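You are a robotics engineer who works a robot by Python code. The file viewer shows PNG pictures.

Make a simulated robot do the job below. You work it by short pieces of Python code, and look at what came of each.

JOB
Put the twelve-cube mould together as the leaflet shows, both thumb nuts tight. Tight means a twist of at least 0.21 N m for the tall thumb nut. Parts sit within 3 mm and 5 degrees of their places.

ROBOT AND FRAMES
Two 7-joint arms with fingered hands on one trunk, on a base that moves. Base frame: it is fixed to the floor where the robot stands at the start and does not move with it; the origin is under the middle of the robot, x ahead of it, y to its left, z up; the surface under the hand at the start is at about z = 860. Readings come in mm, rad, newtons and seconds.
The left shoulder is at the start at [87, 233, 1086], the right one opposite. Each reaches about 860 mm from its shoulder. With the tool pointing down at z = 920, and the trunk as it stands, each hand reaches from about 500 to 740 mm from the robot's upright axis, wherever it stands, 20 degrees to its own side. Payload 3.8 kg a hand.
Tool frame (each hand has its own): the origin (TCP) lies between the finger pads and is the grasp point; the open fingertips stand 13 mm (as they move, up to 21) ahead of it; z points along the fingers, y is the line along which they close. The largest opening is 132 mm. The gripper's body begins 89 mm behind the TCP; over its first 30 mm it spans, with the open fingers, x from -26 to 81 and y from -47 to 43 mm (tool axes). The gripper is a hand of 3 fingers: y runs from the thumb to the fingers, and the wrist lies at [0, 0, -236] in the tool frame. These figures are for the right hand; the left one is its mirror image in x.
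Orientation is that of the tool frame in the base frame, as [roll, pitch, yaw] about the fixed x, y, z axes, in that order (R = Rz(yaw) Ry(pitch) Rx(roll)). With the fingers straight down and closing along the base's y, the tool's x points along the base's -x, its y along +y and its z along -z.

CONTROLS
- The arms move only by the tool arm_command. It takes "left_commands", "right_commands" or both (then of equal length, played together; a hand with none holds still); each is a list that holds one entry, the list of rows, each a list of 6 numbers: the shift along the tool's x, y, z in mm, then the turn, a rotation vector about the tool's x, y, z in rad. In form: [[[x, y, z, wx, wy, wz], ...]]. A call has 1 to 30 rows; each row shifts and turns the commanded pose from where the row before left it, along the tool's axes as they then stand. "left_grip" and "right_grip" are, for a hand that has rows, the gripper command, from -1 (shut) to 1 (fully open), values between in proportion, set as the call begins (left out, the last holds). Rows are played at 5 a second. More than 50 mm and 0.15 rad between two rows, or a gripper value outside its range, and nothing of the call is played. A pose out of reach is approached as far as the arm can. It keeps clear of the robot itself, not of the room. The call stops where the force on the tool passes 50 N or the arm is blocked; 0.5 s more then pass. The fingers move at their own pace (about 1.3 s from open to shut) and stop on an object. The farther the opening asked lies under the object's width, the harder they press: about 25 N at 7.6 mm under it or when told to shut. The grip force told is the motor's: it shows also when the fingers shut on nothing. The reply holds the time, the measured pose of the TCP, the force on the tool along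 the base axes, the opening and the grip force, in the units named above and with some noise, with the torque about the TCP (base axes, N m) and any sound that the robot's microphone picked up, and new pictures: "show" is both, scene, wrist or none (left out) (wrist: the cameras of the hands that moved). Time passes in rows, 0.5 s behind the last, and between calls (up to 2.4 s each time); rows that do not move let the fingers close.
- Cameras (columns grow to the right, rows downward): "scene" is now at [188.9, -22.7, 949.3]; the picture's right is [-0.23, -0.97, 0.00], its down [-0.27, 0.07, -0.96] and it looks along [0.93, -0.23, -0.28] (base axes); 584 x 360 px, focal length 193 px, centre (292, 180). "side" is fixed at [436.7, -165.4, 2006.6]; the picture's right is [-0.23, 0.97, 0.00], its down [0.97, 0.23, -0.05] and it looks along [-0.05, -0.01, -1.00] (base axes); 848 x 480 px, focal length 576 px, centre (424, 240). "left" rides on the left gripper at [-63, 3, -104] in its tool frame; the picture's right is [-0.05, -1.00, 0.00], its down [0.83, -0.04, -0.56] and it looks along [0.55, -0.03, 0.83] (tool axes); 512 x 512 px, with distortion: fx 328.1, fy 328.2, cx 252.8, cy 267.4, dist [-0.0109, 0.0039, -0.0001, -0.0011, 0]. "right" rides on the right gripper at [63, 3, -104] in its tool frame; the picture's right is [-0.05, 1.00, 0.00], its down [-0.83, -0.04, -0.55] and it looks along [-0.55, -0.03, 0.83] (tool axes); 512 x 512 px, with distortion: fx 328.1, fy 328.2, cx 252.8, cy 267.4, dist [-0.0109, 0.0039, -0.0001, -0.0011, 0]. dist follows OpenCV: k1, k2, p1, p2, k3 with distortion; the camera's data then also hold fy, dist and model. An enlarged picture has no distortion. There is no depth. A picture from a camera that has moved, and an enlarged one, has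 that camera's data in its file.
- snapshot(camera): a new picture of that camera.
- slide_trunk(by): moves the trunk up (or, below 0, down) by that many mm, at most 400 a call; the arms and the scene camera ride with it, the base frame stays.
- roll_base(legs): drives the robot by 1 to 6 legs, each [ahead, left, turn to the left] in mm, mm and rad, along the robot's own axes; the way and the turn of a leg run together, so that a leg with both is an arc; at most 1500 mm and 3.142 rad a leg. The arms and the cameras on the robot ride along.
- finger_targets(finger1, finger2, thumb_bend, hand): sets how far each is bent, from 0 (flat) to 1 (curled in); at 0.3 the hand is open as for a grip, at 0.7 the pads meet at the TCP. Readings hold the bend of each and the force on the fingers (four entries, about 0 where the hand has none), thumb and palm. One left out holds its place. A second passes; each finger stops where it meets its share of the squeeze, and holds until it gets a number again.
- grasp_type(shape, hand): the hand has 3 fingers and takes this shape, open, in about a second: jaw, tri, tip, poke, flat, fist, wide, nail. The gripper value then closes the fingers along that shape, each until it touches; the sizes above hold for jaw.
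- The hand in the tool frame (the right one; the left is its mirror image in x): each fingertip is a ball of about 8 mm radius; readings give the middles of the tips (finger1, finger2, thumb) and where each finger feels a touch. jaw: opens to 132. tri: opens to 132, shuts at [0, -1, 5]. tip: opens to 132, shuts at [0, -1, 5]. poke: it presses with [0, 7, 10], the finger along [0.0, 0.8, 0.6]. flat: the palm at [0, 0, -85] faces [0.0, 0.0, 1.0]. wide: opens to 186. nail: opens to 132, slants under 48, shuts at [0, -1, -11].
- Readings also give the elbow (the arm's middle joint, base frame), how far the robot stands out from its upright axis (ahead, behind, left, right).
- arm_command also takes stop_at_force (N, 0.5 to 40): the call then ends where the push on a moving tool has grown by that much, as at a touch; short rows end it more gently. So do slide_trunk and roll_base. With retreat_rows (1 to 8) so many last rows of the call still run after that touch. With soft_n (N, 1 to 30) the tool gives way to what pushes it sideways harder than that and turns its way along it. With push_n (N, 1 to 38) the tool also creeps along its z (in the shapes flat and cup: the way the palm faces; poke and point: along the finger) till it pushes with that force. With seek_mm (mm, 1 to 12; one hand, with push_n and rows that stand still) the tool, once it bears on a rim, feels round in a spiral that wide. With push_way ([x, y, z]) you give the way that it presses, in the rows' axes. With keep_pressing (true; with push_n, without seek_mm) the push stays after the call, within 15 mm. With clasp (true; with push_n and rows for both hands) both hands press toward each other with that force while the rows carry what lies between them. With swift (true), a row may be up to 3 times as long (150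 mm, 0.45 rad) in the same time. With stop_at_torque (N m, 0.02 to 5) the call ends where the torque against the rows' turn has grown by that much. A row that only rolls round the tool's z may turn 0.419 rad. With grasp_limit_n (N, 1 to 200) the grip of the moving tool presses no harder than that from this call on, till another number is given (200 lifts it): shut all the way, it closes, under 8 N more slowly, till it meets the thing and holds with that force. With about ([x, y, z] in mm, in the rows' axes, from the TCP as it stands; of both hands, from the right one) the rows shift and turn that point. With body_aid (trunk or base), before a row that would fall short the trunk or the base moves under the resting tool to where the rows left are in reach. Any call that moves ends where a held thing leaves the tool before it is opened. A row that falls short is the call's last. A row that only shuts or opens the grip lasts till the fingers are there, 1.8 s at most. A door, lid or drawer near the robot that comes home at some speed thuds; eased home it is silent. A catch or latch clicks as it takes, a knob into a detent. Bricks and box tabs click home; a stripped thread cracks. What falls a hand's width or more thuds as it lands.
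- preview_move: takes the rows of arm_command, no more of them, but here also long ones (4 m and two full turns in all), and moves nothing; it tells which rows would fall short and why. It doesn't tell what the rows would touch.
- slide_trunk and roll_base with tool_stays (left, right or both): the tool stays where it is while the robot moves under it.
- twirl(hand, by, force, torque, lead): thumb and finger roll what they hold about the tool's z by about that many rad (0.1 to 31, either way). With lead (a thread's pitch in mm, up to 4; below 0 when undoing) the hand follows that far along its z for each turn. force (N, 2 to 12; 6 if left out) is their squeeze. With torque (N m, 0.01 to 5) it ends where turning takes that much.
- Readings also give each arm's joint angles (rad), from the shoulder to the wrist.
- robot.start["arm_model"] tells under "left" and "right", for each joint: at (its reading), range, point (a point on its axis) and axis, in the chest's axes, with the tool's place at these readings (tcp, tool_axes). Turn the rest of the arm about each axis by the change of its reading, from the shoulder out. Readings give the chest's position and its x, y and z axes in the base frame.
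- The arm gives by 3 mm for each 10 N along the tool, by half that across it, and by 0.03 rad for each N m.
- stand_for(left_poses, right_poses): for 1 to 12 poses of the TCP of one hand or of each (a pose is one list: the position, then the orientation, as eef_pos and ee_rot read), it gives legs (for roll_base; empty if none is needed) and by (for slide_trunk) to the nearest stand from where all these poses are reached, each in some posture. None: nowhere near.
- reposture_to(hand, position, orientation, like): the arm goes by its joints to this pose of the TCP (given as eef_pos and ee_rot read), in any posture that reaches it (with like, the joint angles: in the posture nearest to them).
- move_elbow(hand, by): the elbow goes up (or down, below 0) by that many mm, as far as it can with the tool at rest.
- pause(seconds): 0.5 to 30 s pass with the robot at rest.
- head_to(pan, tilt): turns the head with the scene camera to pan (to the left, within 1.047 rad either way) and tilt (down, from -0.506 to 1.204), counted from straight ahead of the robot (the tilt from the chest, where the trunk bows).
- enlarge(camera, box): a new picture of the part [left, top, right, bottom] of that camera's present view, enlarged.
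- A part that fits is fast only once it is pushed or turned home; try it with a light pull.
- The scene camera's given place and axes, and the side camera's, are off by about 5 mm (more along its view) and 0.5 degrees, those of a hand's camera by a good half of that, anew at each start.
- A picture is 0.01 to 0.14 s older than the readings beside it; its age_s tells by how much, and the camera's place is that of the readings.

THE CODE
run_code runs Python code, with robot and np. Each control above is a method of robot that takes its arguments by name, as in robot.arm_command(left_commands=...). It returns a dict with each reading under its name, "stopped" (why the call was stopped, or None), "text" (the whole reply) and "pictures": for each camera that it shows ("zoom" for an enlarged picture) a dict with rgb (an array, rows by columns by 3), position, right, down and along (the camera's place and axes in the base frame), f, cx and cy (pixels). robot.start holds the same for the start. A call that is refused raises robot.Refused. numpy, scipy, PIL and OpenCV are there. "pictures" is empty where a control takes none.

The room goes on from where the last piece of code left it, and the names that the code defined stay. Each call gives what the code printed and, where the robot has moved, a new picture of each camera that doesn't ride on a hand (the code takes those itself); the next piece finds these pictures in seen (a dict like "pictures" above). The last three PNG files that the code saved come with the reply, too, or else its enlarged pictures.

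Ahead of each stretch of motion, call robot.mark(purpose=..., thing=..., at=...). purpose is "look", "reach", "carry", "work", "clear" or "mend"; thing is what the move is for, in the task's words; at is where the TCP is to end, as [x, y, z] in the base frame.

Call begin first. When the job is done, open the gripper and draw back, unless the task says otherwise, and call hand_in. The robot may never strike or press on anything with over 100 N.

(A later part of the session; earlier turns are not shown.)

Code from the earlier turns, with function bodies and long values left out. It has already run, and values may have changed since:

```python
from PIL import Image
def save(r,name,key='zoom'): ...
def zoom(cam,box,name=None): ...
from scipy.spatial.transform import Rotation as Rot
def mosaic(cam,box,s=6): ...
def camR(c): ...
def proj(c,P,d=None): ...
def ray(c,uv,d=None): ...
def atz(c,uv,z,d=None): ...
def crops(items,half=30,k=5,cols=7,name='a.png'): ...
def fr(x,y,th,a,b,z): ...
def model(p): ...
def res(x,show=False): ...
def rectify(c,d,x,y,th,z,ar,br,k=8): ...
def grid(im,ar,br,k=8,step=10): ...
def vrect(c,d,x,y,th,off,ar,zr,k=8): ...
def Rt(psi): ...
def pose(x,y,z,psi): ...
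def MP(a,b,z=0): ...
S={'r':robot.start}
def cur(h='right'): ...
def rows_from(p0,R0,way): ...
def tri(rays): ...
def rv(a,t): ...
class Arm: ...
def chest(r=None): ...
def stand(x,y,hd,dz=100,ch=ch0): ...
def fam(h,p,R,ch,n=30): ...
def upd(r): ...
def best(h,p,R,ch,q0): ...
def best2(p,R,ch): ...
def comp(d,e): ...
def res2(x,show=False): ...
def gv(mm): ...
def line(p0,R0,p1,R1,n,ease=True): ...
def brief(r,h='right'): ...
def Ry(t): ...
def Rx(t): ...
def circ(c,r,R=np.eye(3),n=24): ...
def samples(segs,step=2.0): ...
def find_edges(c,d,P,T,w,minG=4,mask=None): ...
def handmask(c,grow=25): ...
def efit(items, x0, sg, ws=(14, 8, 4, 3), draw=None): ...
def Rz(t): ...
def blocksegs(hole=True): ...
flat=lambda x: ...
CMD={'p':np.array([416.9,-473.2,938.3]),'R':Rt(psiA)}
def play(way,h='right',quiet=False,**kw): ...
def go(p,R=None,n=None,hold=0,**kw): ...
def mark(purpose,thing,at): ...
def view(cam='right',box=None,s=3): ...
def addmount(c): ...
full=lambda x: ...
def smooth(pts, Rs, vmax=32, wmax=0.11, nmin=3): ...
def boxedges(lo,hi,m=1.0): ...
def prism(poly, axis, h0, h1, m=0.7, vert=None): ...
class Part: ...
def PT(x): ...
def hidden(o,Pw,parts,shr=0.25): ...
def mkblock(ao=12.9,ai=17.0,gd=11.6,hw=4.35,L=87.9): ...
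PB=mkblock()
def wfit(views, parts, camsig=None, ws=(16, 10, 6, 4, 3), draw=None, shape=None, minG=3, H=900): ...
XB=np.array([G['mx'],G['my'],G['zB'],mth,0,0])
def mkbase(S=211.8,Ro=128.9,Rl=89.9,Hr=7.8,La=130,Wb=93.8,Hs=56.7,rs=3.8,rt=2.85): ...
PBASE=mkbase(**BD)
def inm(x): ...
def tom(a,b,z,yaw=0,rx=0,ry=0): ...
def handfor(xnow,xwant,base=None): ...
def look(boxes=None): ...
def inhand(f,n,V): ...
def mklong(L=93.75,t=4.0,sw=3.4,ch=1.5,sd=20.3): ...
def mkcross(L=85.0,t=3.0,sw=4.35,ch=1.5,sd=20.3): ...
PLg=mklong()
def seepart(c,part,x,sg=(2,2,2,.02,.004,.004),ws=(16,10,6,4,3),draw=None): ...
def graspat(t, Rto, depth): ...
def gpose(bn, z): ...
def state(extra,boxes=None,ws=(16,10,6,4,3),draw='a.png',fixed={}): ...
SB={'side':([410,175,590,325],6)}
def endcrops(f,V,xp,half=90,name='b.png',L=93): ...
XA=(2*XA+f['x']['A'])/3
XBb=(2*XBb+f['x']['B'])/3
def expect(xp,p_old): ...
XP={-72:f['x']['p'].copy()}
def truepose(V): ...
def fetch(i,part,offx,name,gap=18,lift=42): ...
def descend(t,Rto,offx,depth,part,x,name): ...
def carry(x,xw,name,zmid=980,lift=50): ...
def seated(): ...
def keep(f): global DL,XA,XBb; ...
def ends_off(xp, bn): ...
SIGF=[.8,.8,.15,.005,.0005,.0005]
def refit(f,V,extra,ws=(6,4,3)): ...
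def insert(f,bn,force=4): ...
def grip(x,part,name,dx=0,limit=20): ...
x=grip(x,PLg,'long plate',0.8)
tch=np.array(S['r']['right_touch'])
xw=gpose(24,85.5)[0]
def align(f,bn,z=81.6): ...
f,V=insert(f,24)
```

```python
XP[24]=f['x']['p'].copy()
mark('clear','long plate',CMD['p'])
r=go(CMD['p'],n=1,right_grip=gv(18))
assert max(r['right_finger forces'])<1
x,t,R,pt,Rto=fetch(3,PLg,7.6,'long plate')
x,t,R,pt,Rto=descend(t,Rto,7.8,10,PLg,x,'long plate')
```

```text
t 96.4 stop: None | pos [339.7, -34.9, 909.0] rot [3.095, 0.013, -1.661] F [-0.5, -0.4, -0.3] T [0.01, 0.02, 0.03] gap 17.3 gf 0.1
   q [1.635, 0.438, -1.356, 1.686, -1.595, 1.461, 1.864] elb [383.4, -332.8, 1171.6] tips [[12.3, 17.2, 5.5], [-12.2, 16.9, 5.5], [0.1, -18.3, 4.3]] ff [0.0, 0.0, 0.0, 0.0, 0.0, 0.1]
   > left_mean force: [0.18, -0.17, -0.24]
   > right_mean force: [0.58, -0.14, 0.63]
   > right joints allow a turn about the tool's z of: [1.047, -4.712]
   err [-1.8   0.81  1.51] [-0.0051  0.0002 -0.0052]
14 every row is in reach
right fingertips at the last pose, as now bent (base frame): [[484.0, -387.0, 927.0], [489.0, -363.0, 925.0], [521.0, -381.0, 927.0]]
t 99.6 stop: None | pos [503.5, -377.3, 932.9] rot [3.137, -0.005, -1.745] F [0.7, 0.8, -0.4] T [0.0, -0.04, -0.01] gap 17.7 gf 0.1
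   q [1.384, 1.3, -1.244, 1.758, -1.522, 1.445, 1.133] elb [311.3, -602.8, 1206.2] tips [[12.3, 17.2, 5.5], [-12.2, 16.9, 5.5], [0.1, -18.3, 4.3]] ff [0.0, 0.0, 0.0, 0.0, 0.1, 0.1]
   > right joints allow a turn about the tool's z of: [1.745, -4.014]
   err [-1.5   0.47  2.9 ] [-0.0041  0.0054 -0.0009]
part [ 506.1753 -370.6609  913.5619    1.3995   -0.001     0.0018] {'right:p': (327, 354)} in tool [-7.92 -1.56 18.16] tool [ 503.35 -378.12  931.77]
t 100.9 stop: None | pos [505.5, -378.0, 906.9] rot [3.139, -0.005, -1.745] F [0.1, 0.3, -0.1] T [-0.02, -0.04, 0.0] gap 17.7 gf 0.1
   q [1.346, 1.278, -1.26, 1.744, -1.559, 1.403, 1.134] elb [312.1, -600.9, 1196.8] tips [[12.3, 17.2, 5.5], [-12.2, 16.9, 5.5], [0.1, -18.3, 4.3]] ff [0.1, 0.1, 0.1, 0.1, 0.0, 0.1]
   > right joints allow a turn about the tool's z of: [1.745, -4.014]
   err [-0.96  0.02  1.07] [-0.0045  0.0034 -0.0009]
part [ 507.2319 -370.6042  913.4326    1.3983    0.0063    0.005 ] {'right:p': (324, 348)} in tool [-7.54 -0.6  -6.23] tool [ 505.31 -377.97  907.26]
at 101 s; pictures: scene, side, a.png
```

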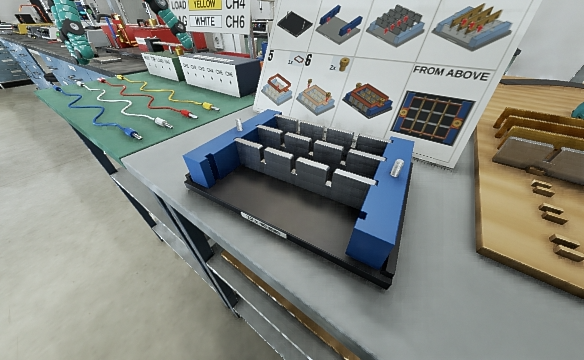

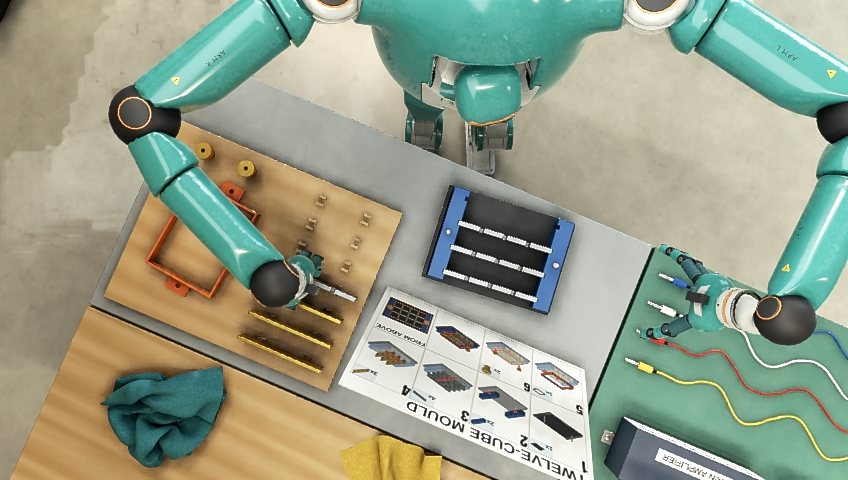

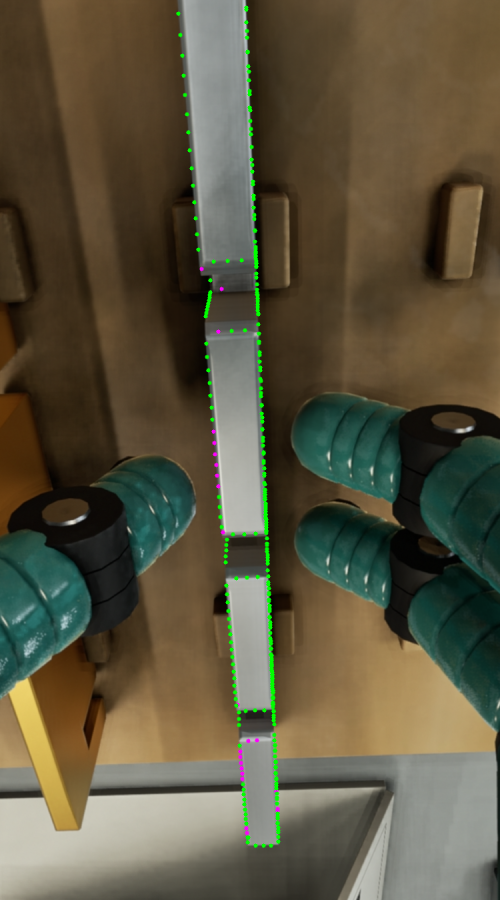

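```python
x=grip(x,PLg,'long plate',0)
tch=np.array(S['r']['right_touch']); assert len(tch)==3 and tch[0,1]>2.2 and tch[1,1]>2.2,tch
x[2]=913.6; x[4]=-0.045; x[5]=0.03
xw=gpose(72,85.5)[0]
r=carry(x,xw,'long plate')
f,V=state({'p':(PLg,xw,[2,2,2,.02,.05,.02])},boxes=SB,fixed=seated()); keep(f); ends_off(f['x']['p'],72)
```

```text
t 102.0 stop: None | pos [505.3, -378.0, 906.6] rot [3.137, -0.005, -1.745] F [0.0, 0.2, -0.2] T [0.03, 0.02, 0.01] gap 3.1 gf 19.8
   q [1.346, 1.278, -1.26, 1.745, -1.559, 1.403, 1.134] elb [312.1, -600.9, 1196.8] tips [[11.2, 8.4, 4.6], [-12.1, 9.4, 4.9], [-0.6, -10.9, 4.6]] ff [6.4, 7.8, 0.0, 0.0, 13.5, 0.0]
   > left_mean force: [-0.1, 0.1, 0.11]
   > right_mean force: [-0.2, -0.1, 0.01]
   > right_touch: [[12.1, 4.0, 4.5], [-11.9, 3.7, 5.2], [-0.6, -4.5, 4.0]]
   > right joints allow a turn about the tool's z of: [1.745, -4.014]
   err [-1.16  0.02  0.77] [-0.0041  0.0054 -0.0009]
part [ 507.196  -370.6652  913.3823    1.3985    0.006     0.0071] {'right:p': (276, 290)} in tool [-7.52 -0.71 -6.51] tool [ 505.16 -377.99  906.93]
16 every row is in reach
right fingertips at the last pose, as now bent (base frame): [[283.0, -42.0, 950.0], [285.0, -18.0, 950.0], [304.0, -32.0, 950.0]]
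t 105.7 stop: None | pos [293.0, -32.1, 954.3] rot [3.101, 0.024, -1.653] F [0.1, -0.7, -3.9] T [-0.03, 0.01, 0.0] gap 3.5 gf 20.2
   q [1.721, 0.438, -1.304, 1.831, -1.527, 1.494, 2.021] elb [382.7, -327.9, 1203.6] tips [[11.2, 8.4, 4.6], [-12.1, 9.4, 4.9], [-0.1, -10.6, 3.2]] ff [8.9, 8.8, 0.0, 0.0, 17.7, 0.0]
   > right_touch: [[11.7, 4.0, 5.4], [-12.3, 3.6, 5.3], [-0.1, -4.1, 3.8]]
   > right joints allow a turn about the tool's z of: [1.047, -4.887]
   err [-0.83 -0.48  0.11] [-0.0063 -0.004  -0.0034]
A [-105.6119   -0.011    39.7431   -0.0035   -0.0011   -0.0001] 
B [105.801   -0.1992  39.7645   3.1383   0.0011   0.0012] 
L-72 [  0.3749 -72.3904  39.5457   0.0003   0.0036  -0.0012] 
L-24 [ -0.3234 -23.722   39.6168   0.0003  -0.01    -0.0008] 
L24 [ 0.7041 24.222  39.4804 -0.0001  0.0014 -0.0007] 
p [ 0.9613 72.3327 83.7464 -0.004  -0.0128  0.0108] [0.0726 0.0858 0.0786 0.0006 0.0017 0.0008]
{'right:p': (149, 190), 'left:p': (192, 241), 'scene:p': (259, 267), 'side:p': (79, 108)}
A end (b off, height, end gap) (0.25, 5.07, 0.54)  B end (-0.4, 3.1, 0.16)
at 106 s; pictures: scene, side
```

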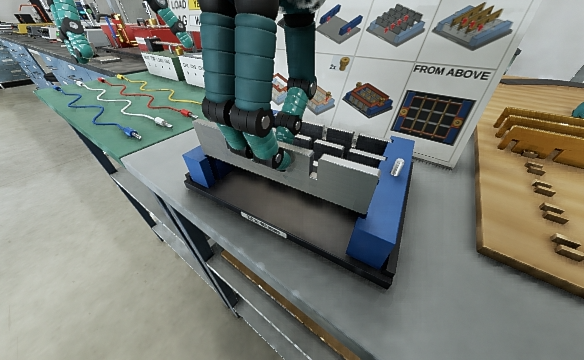

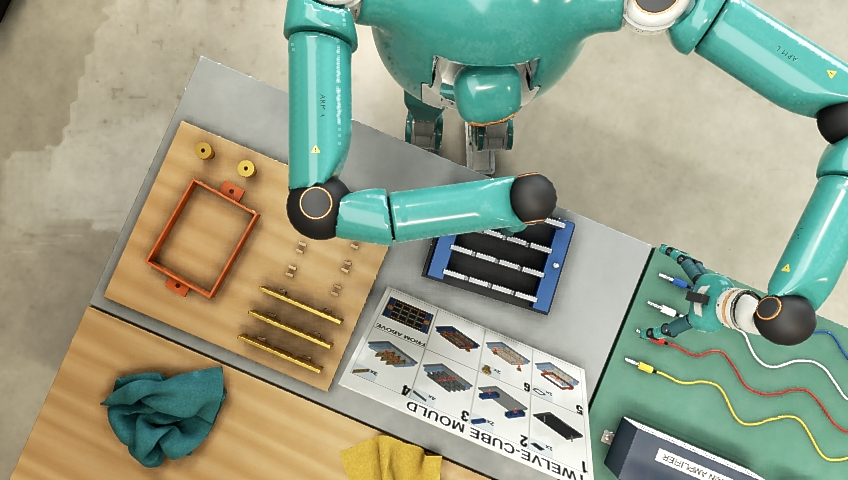

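```python
f,V=insert(f,72)
```

```text
t 108.3 stop: stopped in row 11 (right hand): the force on the tool changed by as much as was asked; the commanded pose now lies on the row's line, as far along as the tool got | pos [293.5, -33.3, 941.1] rot [3.081, 0.038, -1.643] F [-1.1, -3.1, -2.3] T [0.02, 0.02, 0.0] gap 3.5 gf 20.2
   q [1.686, 0.443, -1.318, 1.834, -1.55, 1.468, 1.998] elb [386.1, -329.7, 1190.9] tips [[11.2, 8.4, 4.6], [-12.1, 9.4, 4.9], [0.4, -9.6, 4.1]] ff [8.2, 11.0, 0.1, 0.0, 18.9, 0.0]
   > right_touch: [[12.0, 3.0, 5.0], [-12.0, 2.4, 5.3], [-0.1, -5.2, 3.9]]
   > right joints allow a turn about the tool's z of: [1.047, -4.887]
   > stopped in row 11 (right hand): the force on the tool changed by as much as was asked; the commanded pose now lies on the row's line, as far along as the tool got
   err [0. 0. 0.] [0. 0. 0.]
A [-105.605     0.1761   39.7656   -0.0034   -0.0012   -0.0003] 
B [105.9564  -0.0721  39.7447   3.1365   0.0011   0.0011] 
L-72 [  0.3793 -72.2401  39.5716   0.0002   0.004   -0.001 ] 
L-24 [ -0.3109 -23.6041  39.617    0.0002  -0.0065  -0.0009] 
L24 [ 0.6962 24.333  39.5189 -0.0004  0.0023 -0.0007] 
p [-0.7404 72.3334 71.591   0.0018 -0.0152 -0.0265] [0.0862 0.0971 0.1205 0.0007 0.0016 0.0016]
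{'right:p': (236, 265), 'left:p': (69, 125), 'scene:p': (71, 149), 'side:p': (53, 81)}
A end (b off, height, end gap) (-0.57, -10.5, 0.37)  B end (-0.09, -5.61, 0.69)
at 108 s; pictures: scene, side, b.png
```

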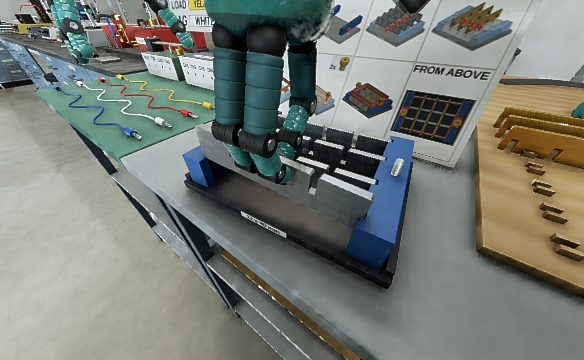

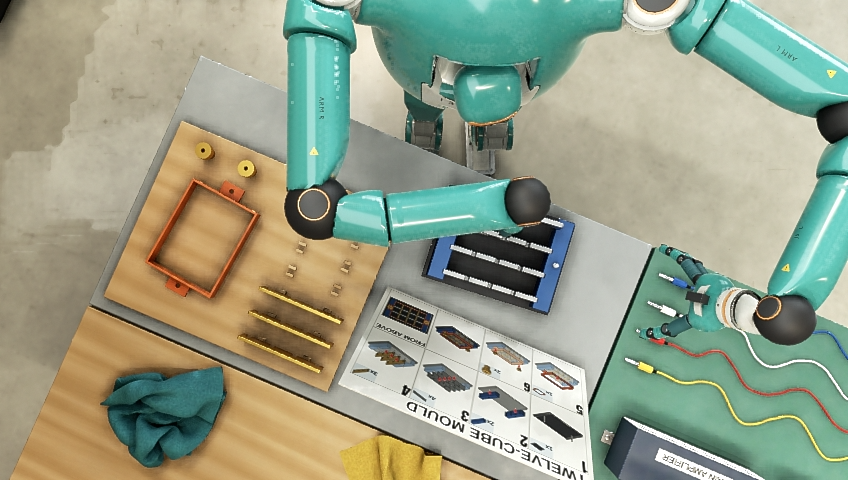

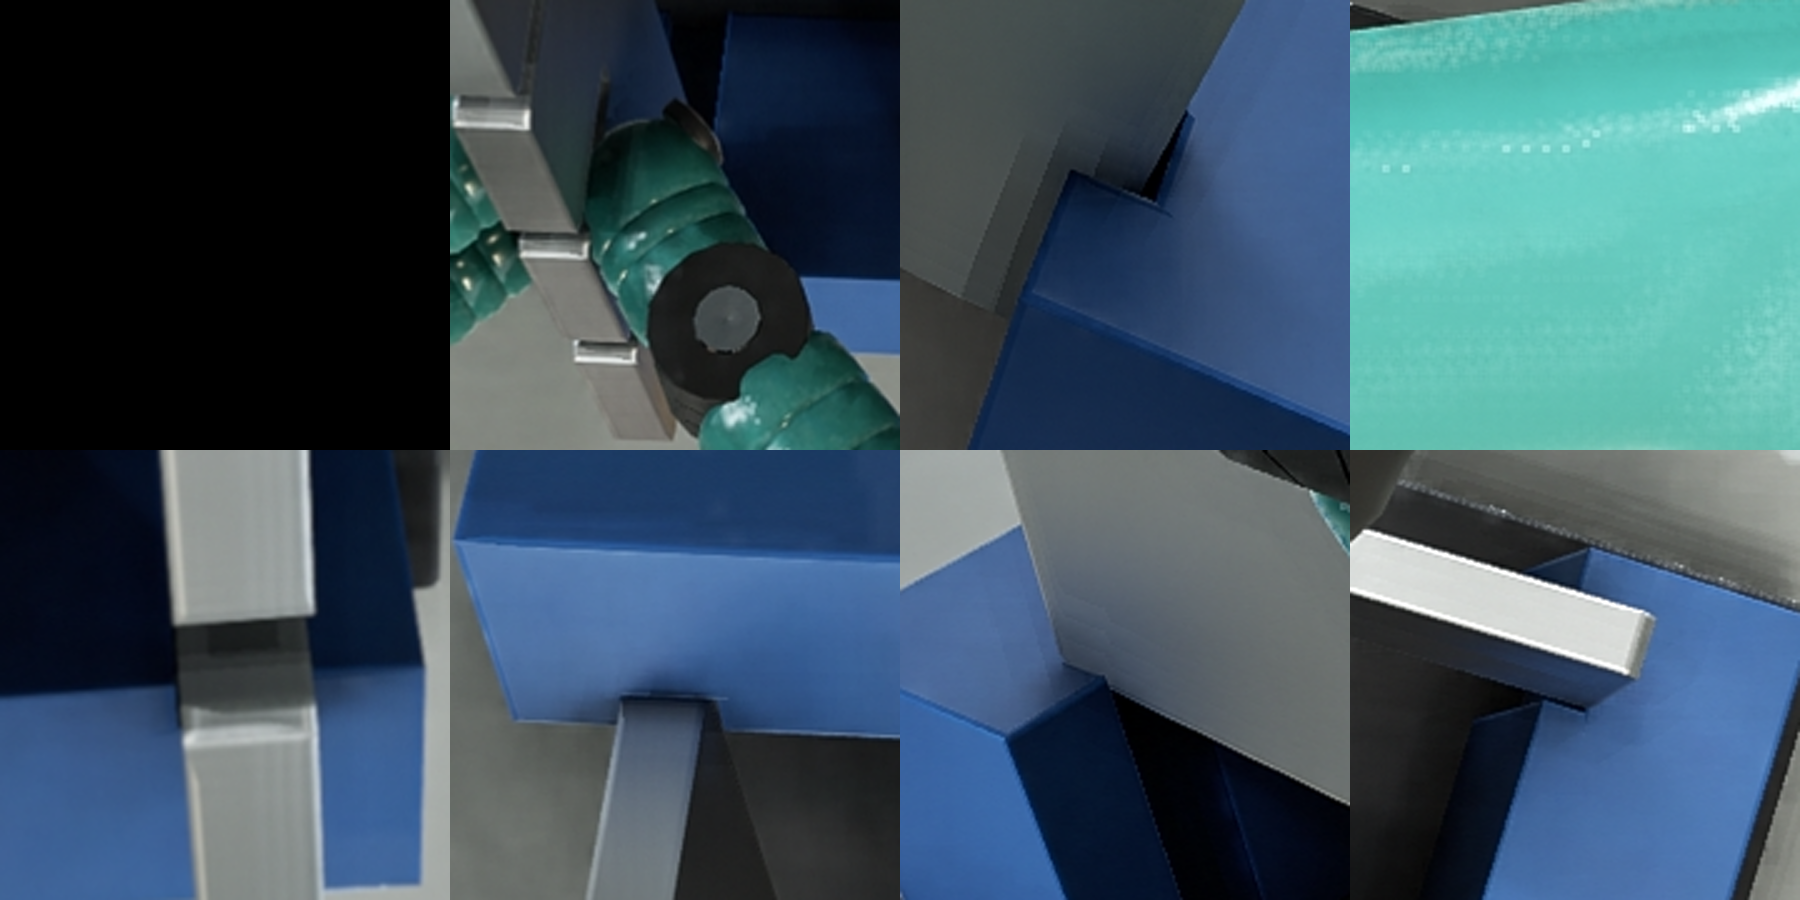

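```python
for k in V: V[k]['d']=f['d'][k]
best=None
for pit in(-0.02,-0.045,-0.07):
    x0=f['x']['p'].copy(); x0[5]=pit
    g_=wfit(V,{'base':(PBASE,XB,None),'A':(PB,XA,SIGF),'B':(PB,XBb,SIGF),**seated(),'p':(PLg,x0,[2,2,3,.02,.05,.05])},ws=(14,8,5,3))
    n_=sum(v[0] for k,v in g_['st'].items() if k.endswith(':p')); print(pit,inm(g_['x']['p']),n_,{k:v for k,v in g_['st'].items() if k.endswith(':p')})
    if best is None or n_>best[0]: best=(n_,g_)
f=best[1]; keep(f); ends_off(f['x']['p'],72)
Image.fromarray(V['scene']['rgb']).save('a.png')
```

```text
-0.02 [-1.1901 72.2389 71.8238  0.0028 -0.0125 -0.0621] 557 {'right:p': (240, 279), 'left:p': (146, 177), 'scene:p': (99, 151), 'side:p': (72, 85)}
-0.045 [-1.2927 72.242  70.6721  0.0021 -0.0097 -0.079 ] 635 {'right:p': (259, 287), 'left:p': (192, 220), 'scene:p': (109, 187), 'side:p': (75, 86)}
-0.07 [-1.384  72.3176 69.918   0.0007 -0.0088 -0.0892] 701 {'right:p': (216, 291), 'left:p': (196, 228), 'scene:p': (215, 254), 'side:p': (74, 88)}
A end (b off, height, end gap) (-0.25, -17.78, 2.55)  B end (0.1, -1.39, -0.84)
at 108 s; pictures: a.png
```

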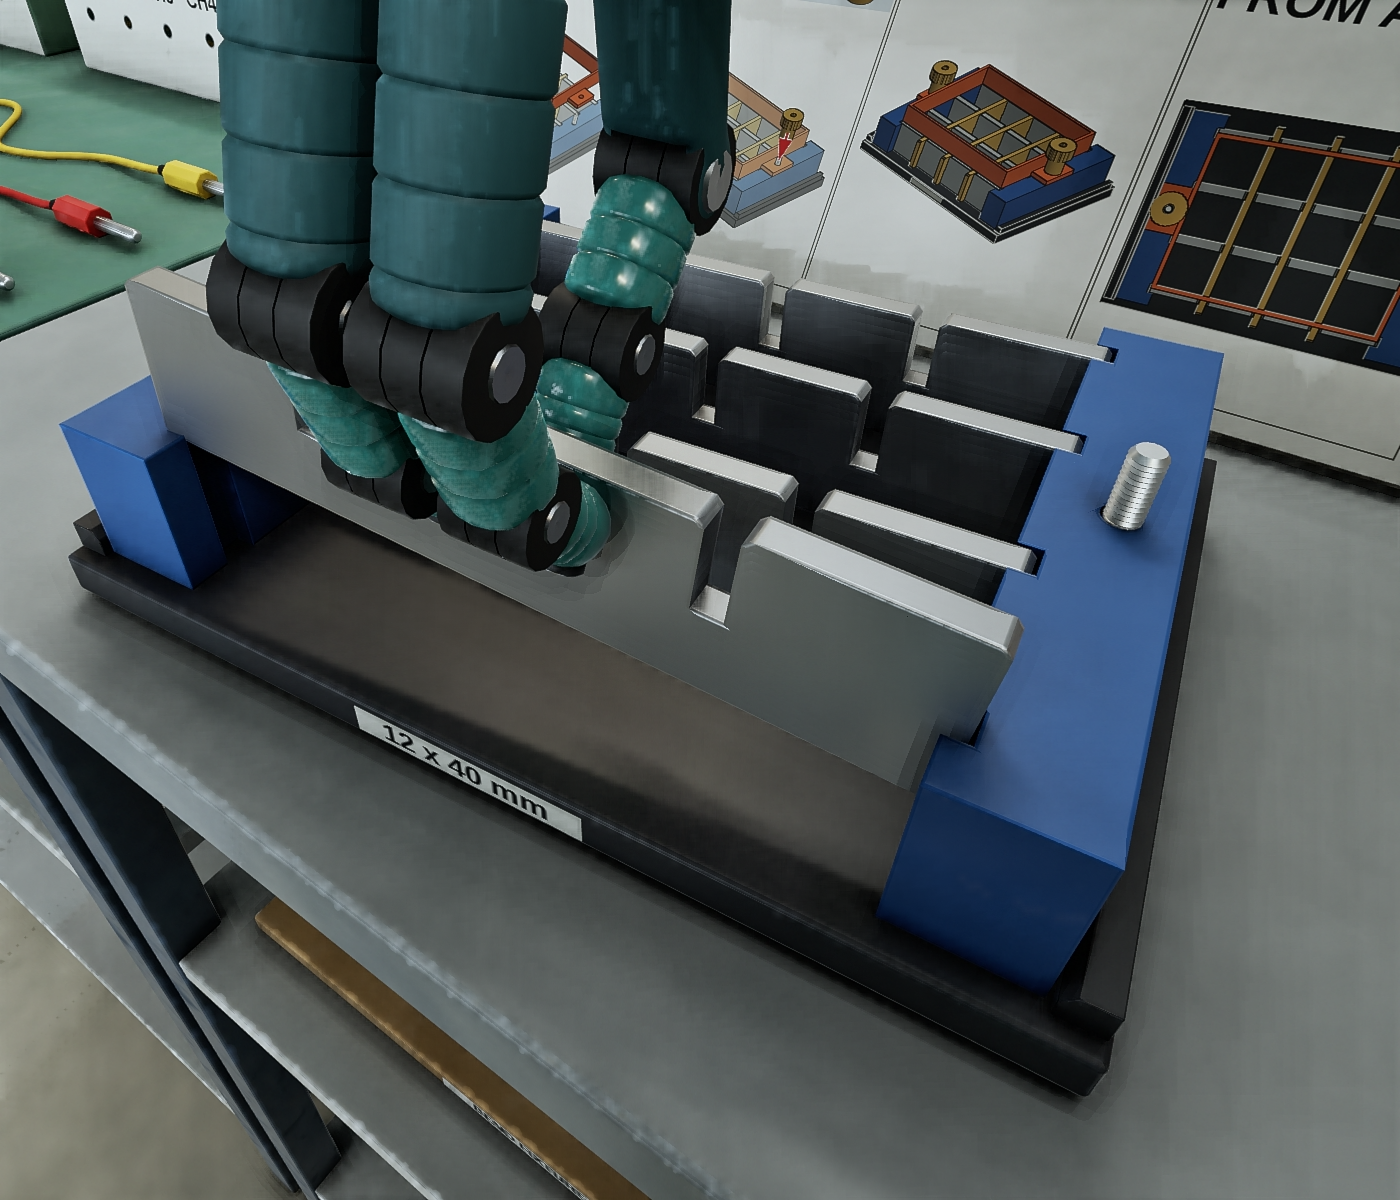

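```python
f=refit(f,V,{'p':(PLg,f['x']['p'],[2,2,2,.02,.05,.05])},ws=(8,5,4,3)); keep(f); ends_off(f['x']['p'],72); print({k:v for k,v in f['st'].items() if k.endswith(':p')})
xp=f['x']['p']; m=inm(xp); g0=inm(gpose(72,70)[0]); print(g0)
way=[]
for a,z,pit in((m[0]-.3,m[2]+1.8,m[5]*.8),(m[0]+.2,m[2]+2.2,m[5]*.5),(g0[0]-.6,m[2]+1.5,m[5]*.2),(g0[0]-.3,m[2]-1,0)):
    way.append(handfor(xp,tom(a,g0[1],z,g0[3],0,pit)))
p,R=way[-1]; z=m[2]-1
way+=[(p+[0,0,-dz],R) for dz in(3,7,12,17,22,26,z-39.6,z-39.6+2)]
mark('mend','long plate',way[-2][0])
r=play(way,stop_at_force=7)
CMD['p']=np.r_[p[:2],CMD['p'][2]]; CMD['R']=R
xg=gpose(72,max(39.6,z-(p[2]-cur()[0][2]+1)))[0]
f,V=state({'p':(PLg,xg,[2,2,3,.02,.05,.03])},boxes=SB,fixed=seated()); keep(f); ends_off(f['x']['p'],72)
Image.fromarray(V['scene']['rgb']).save('b.png')
```

```text
A [-105.598     0.2367   39.7961   -0.0034   -0.0011   -0.0005] [0.081 0.051 0.082 0.001 0.    0.   ]
B [105.9555  -0.0469  39.7024   3.1363   0.0012   0.0009] [0.066 0.06  0.065 0.001 0.    0.   ]
L-72 [  0.3714 -72.1683  39.6045   0.0001   0.0036  -0.0007] [0.061 0.076 0.07  0.001 0.003 0.001]
L-24 [ -0.3223 -23.5434  39.6374   0.0001  -0.002   -0.0008] [0.059 0.068 0.065 0.001 0.003 0.001]
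L24 [ 0.6704 24.3992 39.5273 -0.0005  0.0024 -0.0003] [0.058 0.074 0.064 0.001 0.003 0.001]
p [-1.3485 72.3378 69.9077  0.0009 -0.0079 -0.0891] [0.073 0.084 0.08  0.001 0.002 0.001]
A end (b off, height, end gap) (-0.25, -17.8, 2.57)  B end (0.12, -1.39, -0.86)
{'right:p': (203, 288), 'left:p': (195, 228), 'scene:p': (218, 254), 'side:p': (74, 87)}
[ 0.492  72.1055 70.     -0.001   0.      0.    ]
t 110.5 stop: stopped in row 8 (right hand): the force on the tool changed by as much as was asked; the commanded pose now lies on the row's line, as far along as the tool got | pos [293.4, -31.0, 932.4] rot [3.075, -0.044, -1.648] F [0.3, -1.0, -3.9] T [0.09, 0.02, 0.0] gap 3.9 gf 20.2
   q [1.702, 0.384, -1.344, 1.745, -1.511, 1.517, 1.977] elb [379.0, -313.3, 1188.9] tips [[11.2, 8.4, 4.6], [-12.5, 7.8, 5.3], [0.4, -9.6, 4.1]] ff [8.4, 10.9, 0.1, 0.1, 19.5, 0.0]
   > right_touch: [[12.7, 4.8, 5.0], [-10.9, 2.6, 4.8], [0.1, -5.2, 3.7]]
   > right joints allow a turn about the tool's z of: [1.047, -4.887]
   > stopped in row 8 (right hand): the force on the tool changed by as much as was asked; the commanded pose now lies on the row's line, as far along as the tool got
   err [0. 0. 0.] [0. 0. 0.]
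A [-105.9383    0.3211   39.7972    0.0056   -0.0013   -0.0007] 
B [105.9683   0.0743  39.7377   3.1371   0.0013   0.0008] 
L-72 [  0.3737 -72.0114  39.5975  -0.0005   0.0034  -0.0007] 
L-24 [ -0.3142 -23.4474  39.6239   0.0001  -0.0001  -0.0008] 
L24 [ 0.6655 24.5027 39.524  -0.0008  0.0014 -0.0005] 
p [ 0.9311 71.3795 59.0463 -0.0094 -0.0042 -0.018 ] [0.0817 0.0996 0.1361 0.0007 0.0018 0.0021]
{'right:p': (201, 222), 'left:p': (32, 81), 'scene:p': (54, 93), 'side:p': (12, 24)}
A end (b off, height, end gap) (-0.32, -22.31, 2.64)  B end (-1.76, -18.94, -0.68)
at 111 s; pictures: scene, side, b.png
```

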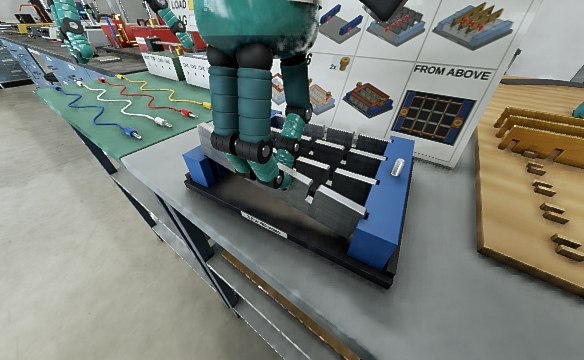

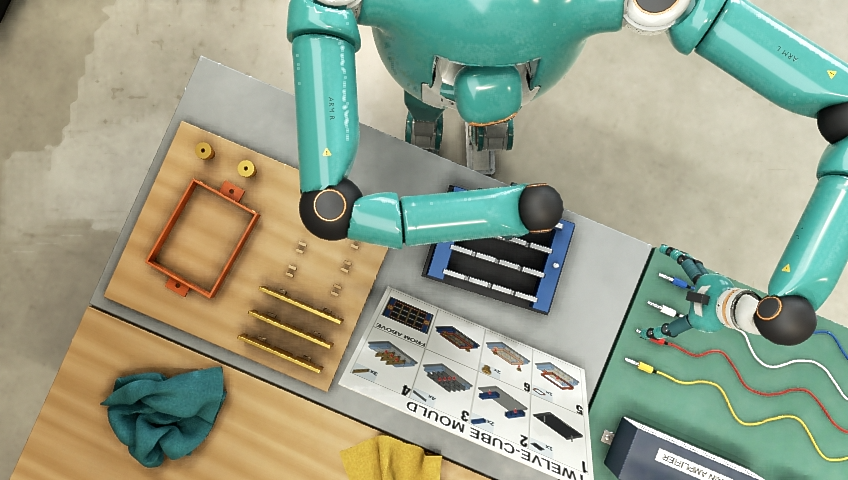

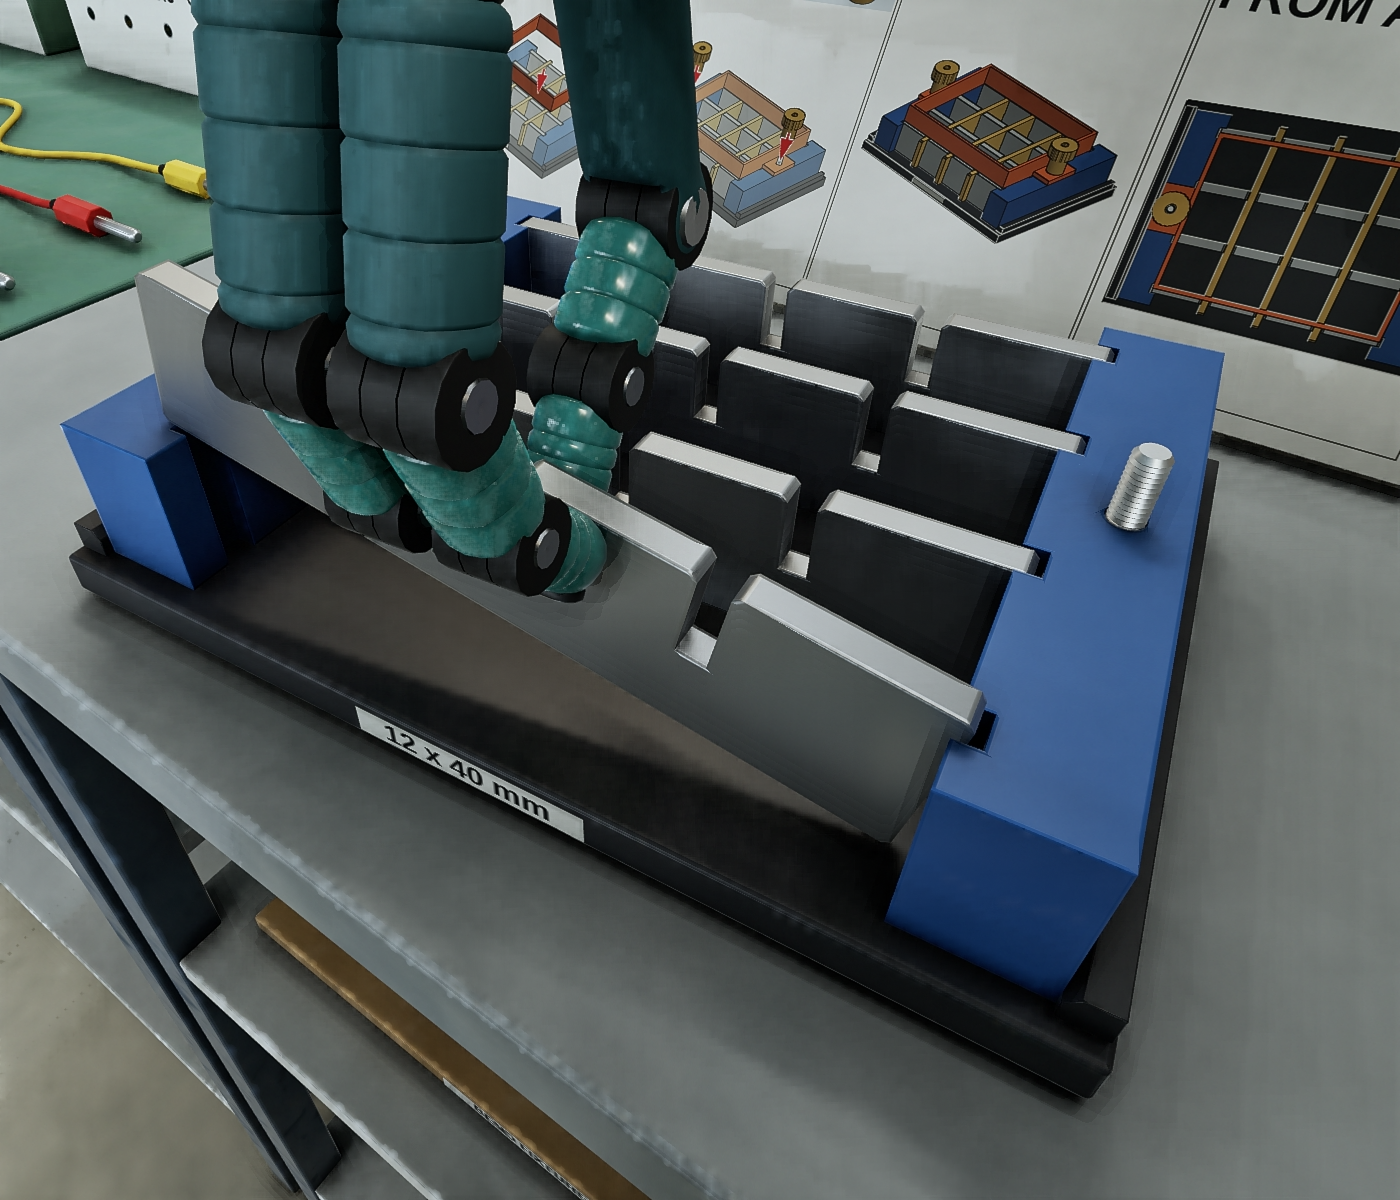

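```python
def multifit(V,f,part,starts,sg=(2,2,3,.02,.05,.05),fixed=None):
    for k in V: V[k]['d']=f['d'][k]
    best=None
    for x0 in starts:
        g_=wfit(V,{'base':(PBASE,XB,None),'A':(PB,XA,SIGF),'B':(PB,XBb,SIGF),**(fixed or seated()),'p':(part,x0,list(sg))},ws=(20,12,8,5,3))
        n_=sum(v[0] for k,v in g_['st'].items() if k.endswith(':p')); print(inm(g_['x']['p']),n_,{k:v for k,v in g_['st'].items() if k.endswith(':p')})
        if best is None or n_>best[0]: best=(n_,g_)
    return best[1]
f=multifit(V,f,PLg,[tom(-3,72,z,0,0,pit) for z,pit in((62,-.2),(63,-.17),(61,-.22))])
keep(f); ends_off(f['x']['p'],72); print(inm(XA),inm(XBb)); print(inhand(f,'p',V)[:2])
endcrops(f,V,f['x']['p'],half=70)
```

```text
[-0.8898 71.6637 61.6069 -0.011  -0.0065 -0.189 ] 709 {'right:p': (260, 303), 'left:p': (198, 211), 'scene:p': (210, 256), 'side:p': (41, 43)}
[-0.8901 71.6637 61.6076 -0.011  -0.0065 -0.189 ] 709 {'right:p': (260, 304), 'left:p': (198, 211), 'scene:p': (210, 256), 'side:p': (41, 43)}
[-0.8909 71.6642 61.606  -0.011  -0.0065 -0.189 ] 709 {'right:p': (260, 304), 'left:p': (198, 211), 'scene:p': (210, 256), 'side:p': (41, 43)}
A end (b off, height, end gap) (-0.14, -34.57, 9.21)  B end (-1.74, -0.13, -4.03)
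[-105.9324    0.3111   39.777     0.0057   -0.0014   -0.0009] [105.9801   0.0843  39.7469   3.137    0.0013   0.0008]
(array([-5.5935, -0.3803, -6.5779]), array([[-0.9729, -0.0102,  0.2309],
       [ 0.0058,  0.9976,  0.0685],
       [-0.2311,  0.068 , -0.9706]]))
at 111 s; pictures: b.png
```

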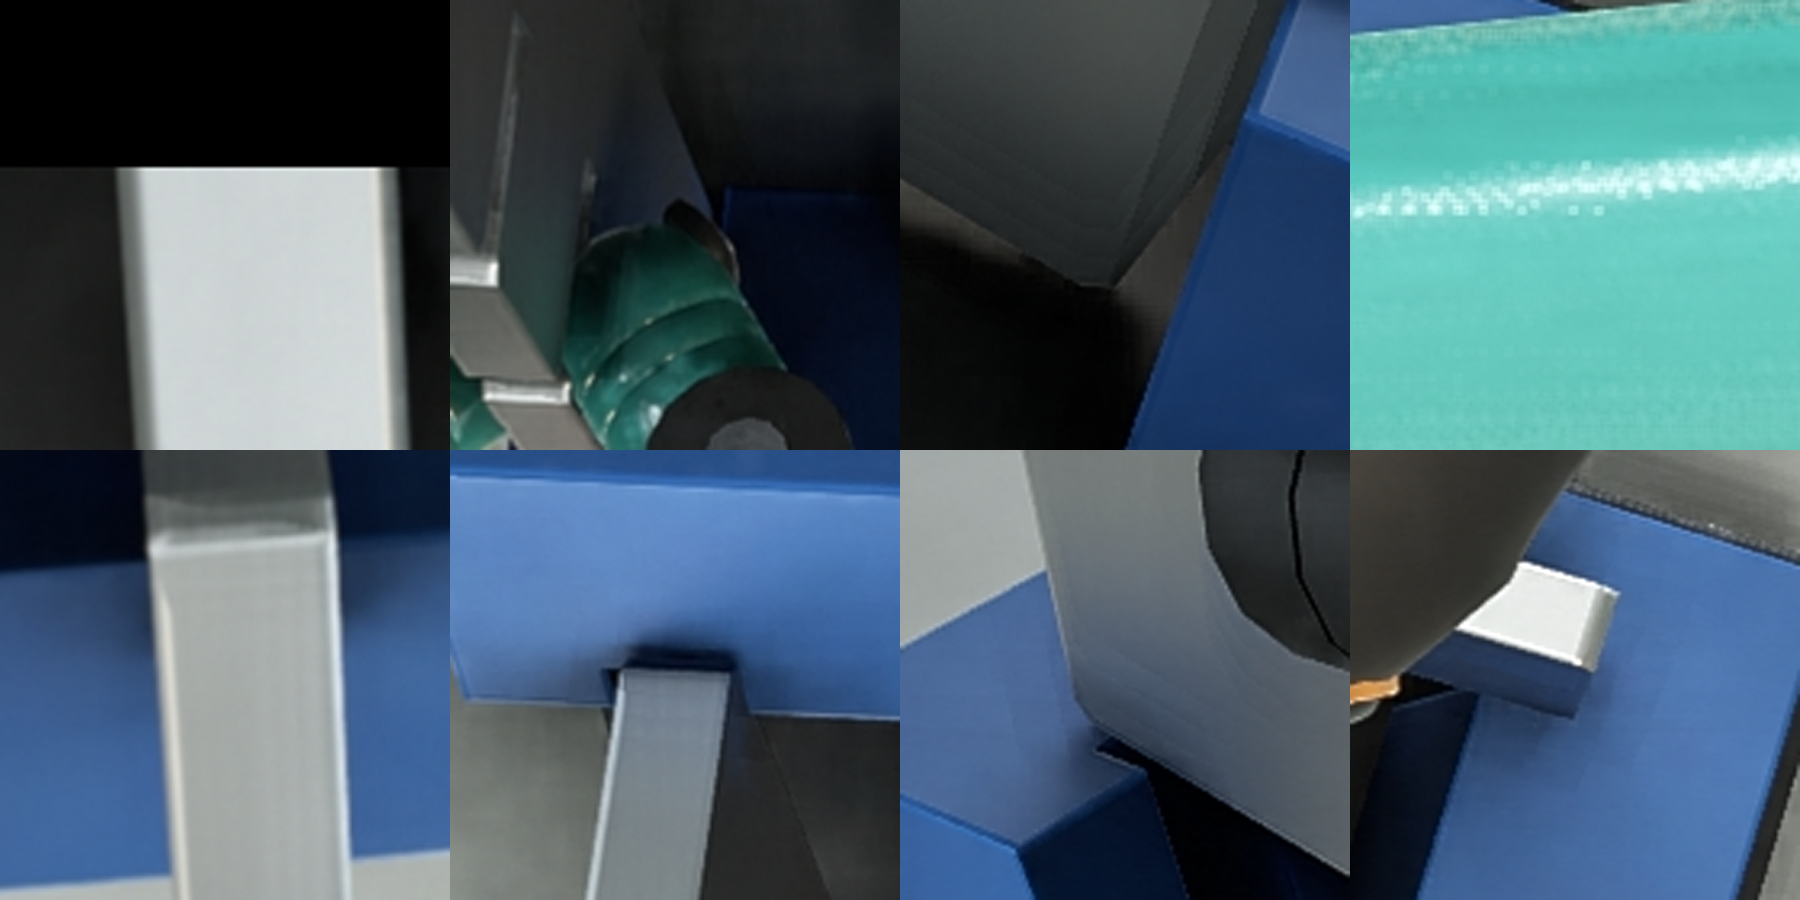

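```python
xp=f['x']['p']; m=inm(xp); g0=inm(gpose(72,70)[0]); print(g0)
tp_,tR_=truepose(V); print(tp_,CMD['p'],Rot.from_matrix(tR_@CMD['R'].T).as_rotvec())
way=[]
for a,b,z,yaw,pit in((m[0],m[1],m[2]+3,m[3],m[5]),(m[0],m[1],m[2]+10,m[3],m[5]*.9),(m[0]+.3,m[1],m[2]+18,m[3],m[5]*.68),(m[0]+.6,m[1]+.2,85,m[3]*.7,m[5]*.42),(g0[0]-.3,g0[1],87,g0[3],m[5]*.15),(g0[0],g0[1],87,g0[3],0)):
    way.append(handfor(xp,tom(a,b,z,yaw,0,pit)))
pv=robot.preview_move(right_commands=[rows_from(CMD['p'],CMD['R'],way)]); print(pv['text'][:200])
assert 'every row' in pv['text']
mark('mend','long plate',way[-1][0])
r=play(way)
f,V=state({'p':(PLg,gpose(72,87)[0],[2,2,3,.02,.05,.05])},boxes=SB,fixed=seated())
f=multifit(V,f,PLg,[tom(0,72,86,0,0,pit) for pit in(-.05,0,.05)]); keep(f); ends_off(f['x']['p'],72); print(inhand(f,'p',V)[:2])
Image.fromarray(V['scene']['rgb']).save('b.png')
```

```text
[-0.0132 72.2564 70.     -0.0013  0.      0.    ]
[294.6576 -31.0555 931.3112] [294.4319 -31.1424 932.4   ] [ 0.002   0.0012 -0.0003]
every row is in reach
right fingertips at the last pose, as now bent (base frame): [[283.0, -43.0, 956.0], [285.0, -20.0, 950.0], [303.0, -33.0, 953.0]]
t 112.7 stop: None | pos [292.9, -31.6, 956.9] rot [3.067, -0.24, -1.64] F [-0.8, 1.0, -5.0] T [-0.01, -0.02, 0.02] gap 3.9 gf 20.2
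   q [1.794, 0.271, -1.353, 1.552, -1.37, 1.693, 1.922] elb [365.7, -268.4, 1207.5] tips [[11.2, 8.4, 4.6], [-12.4, 8.6, 6.0], [0.4, -9.6, 4.1]] ff [9.4, 9.6, 0.0, 0.0, 19.0, 0.0]
   > right_touch: [[11.2, 3.3, 3.9], [-12.3, 2.7, 5.3], [0.5, -4.7, 3.9]]
   > right joints allow a turn about the tool's z of: [1.047, -4.887]
   err [-0.95 -0.37 -2.  ] [-0.0027  0.0005 -0.0024]
A [-105.9613    0.0199   39.822     0.0056   -0.0013   -0.001 ] 
B [105.9509  -0.0327  39.8079   3.138    0.0013   0.0008] 
L-72 [  0.3598 -72.1534  39.6159  -0.0003   0.0038  -0.0004] 
L-24 [ -0.3685 -23.5842  39.6802   0.0007   0.0006  -0.0005] 
L24 [ 0.6672 24.4259 39.5203 -0.0006  0.     -0.0004] 
p [ 0.6643 72.585  85.2637  0.0079 -0.0023  0.0728] [0.0731 0.0822 0.0824 0.0005 0.0013 0.0008]
{'right:p': (273, 307), 'left:p': (213, 258), 'scene:p': (243, 262), 'side:p': (8, 9)}
[ 0.0311 72.7035 84.1839  0.0058 -0.0061  0.0287] 433 {'right:p': (248, 304), 'left:p': (105, 186), 'scene:p': (75, 121), 'side:p': (5, 8)}
[ 0.6516 72.6146 85.2747  0.0078 -0.0029  0.0728] 734 {'right:p': (272, 307), 'left:p': (214, 258), 'scene:p': (240, 262), 'side:p': (8, 10)}
[ 0.6521 72.6149 85.2739  0.0078 -0.0029  0.0728] 734 {'right:p': (272, 306), 'left:p': (214, 258), 'scene:p': (240, 262), 'side:p': (8, 10)}
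A end (b off, height, end gap) (-0.33, 12.29, -0.98)  B end (1.15, -0.98, 3.36)
(array([-6.2714, -0.2784, -6.2421]), array([[-0.9863,  0.0017,  0.1652],
       [ 0.0139,  0.9973,  0.0723],
       [-0.1646,  0.0736, -0.9836]]))
at 113 s; pictures: scene, side, b.png
```

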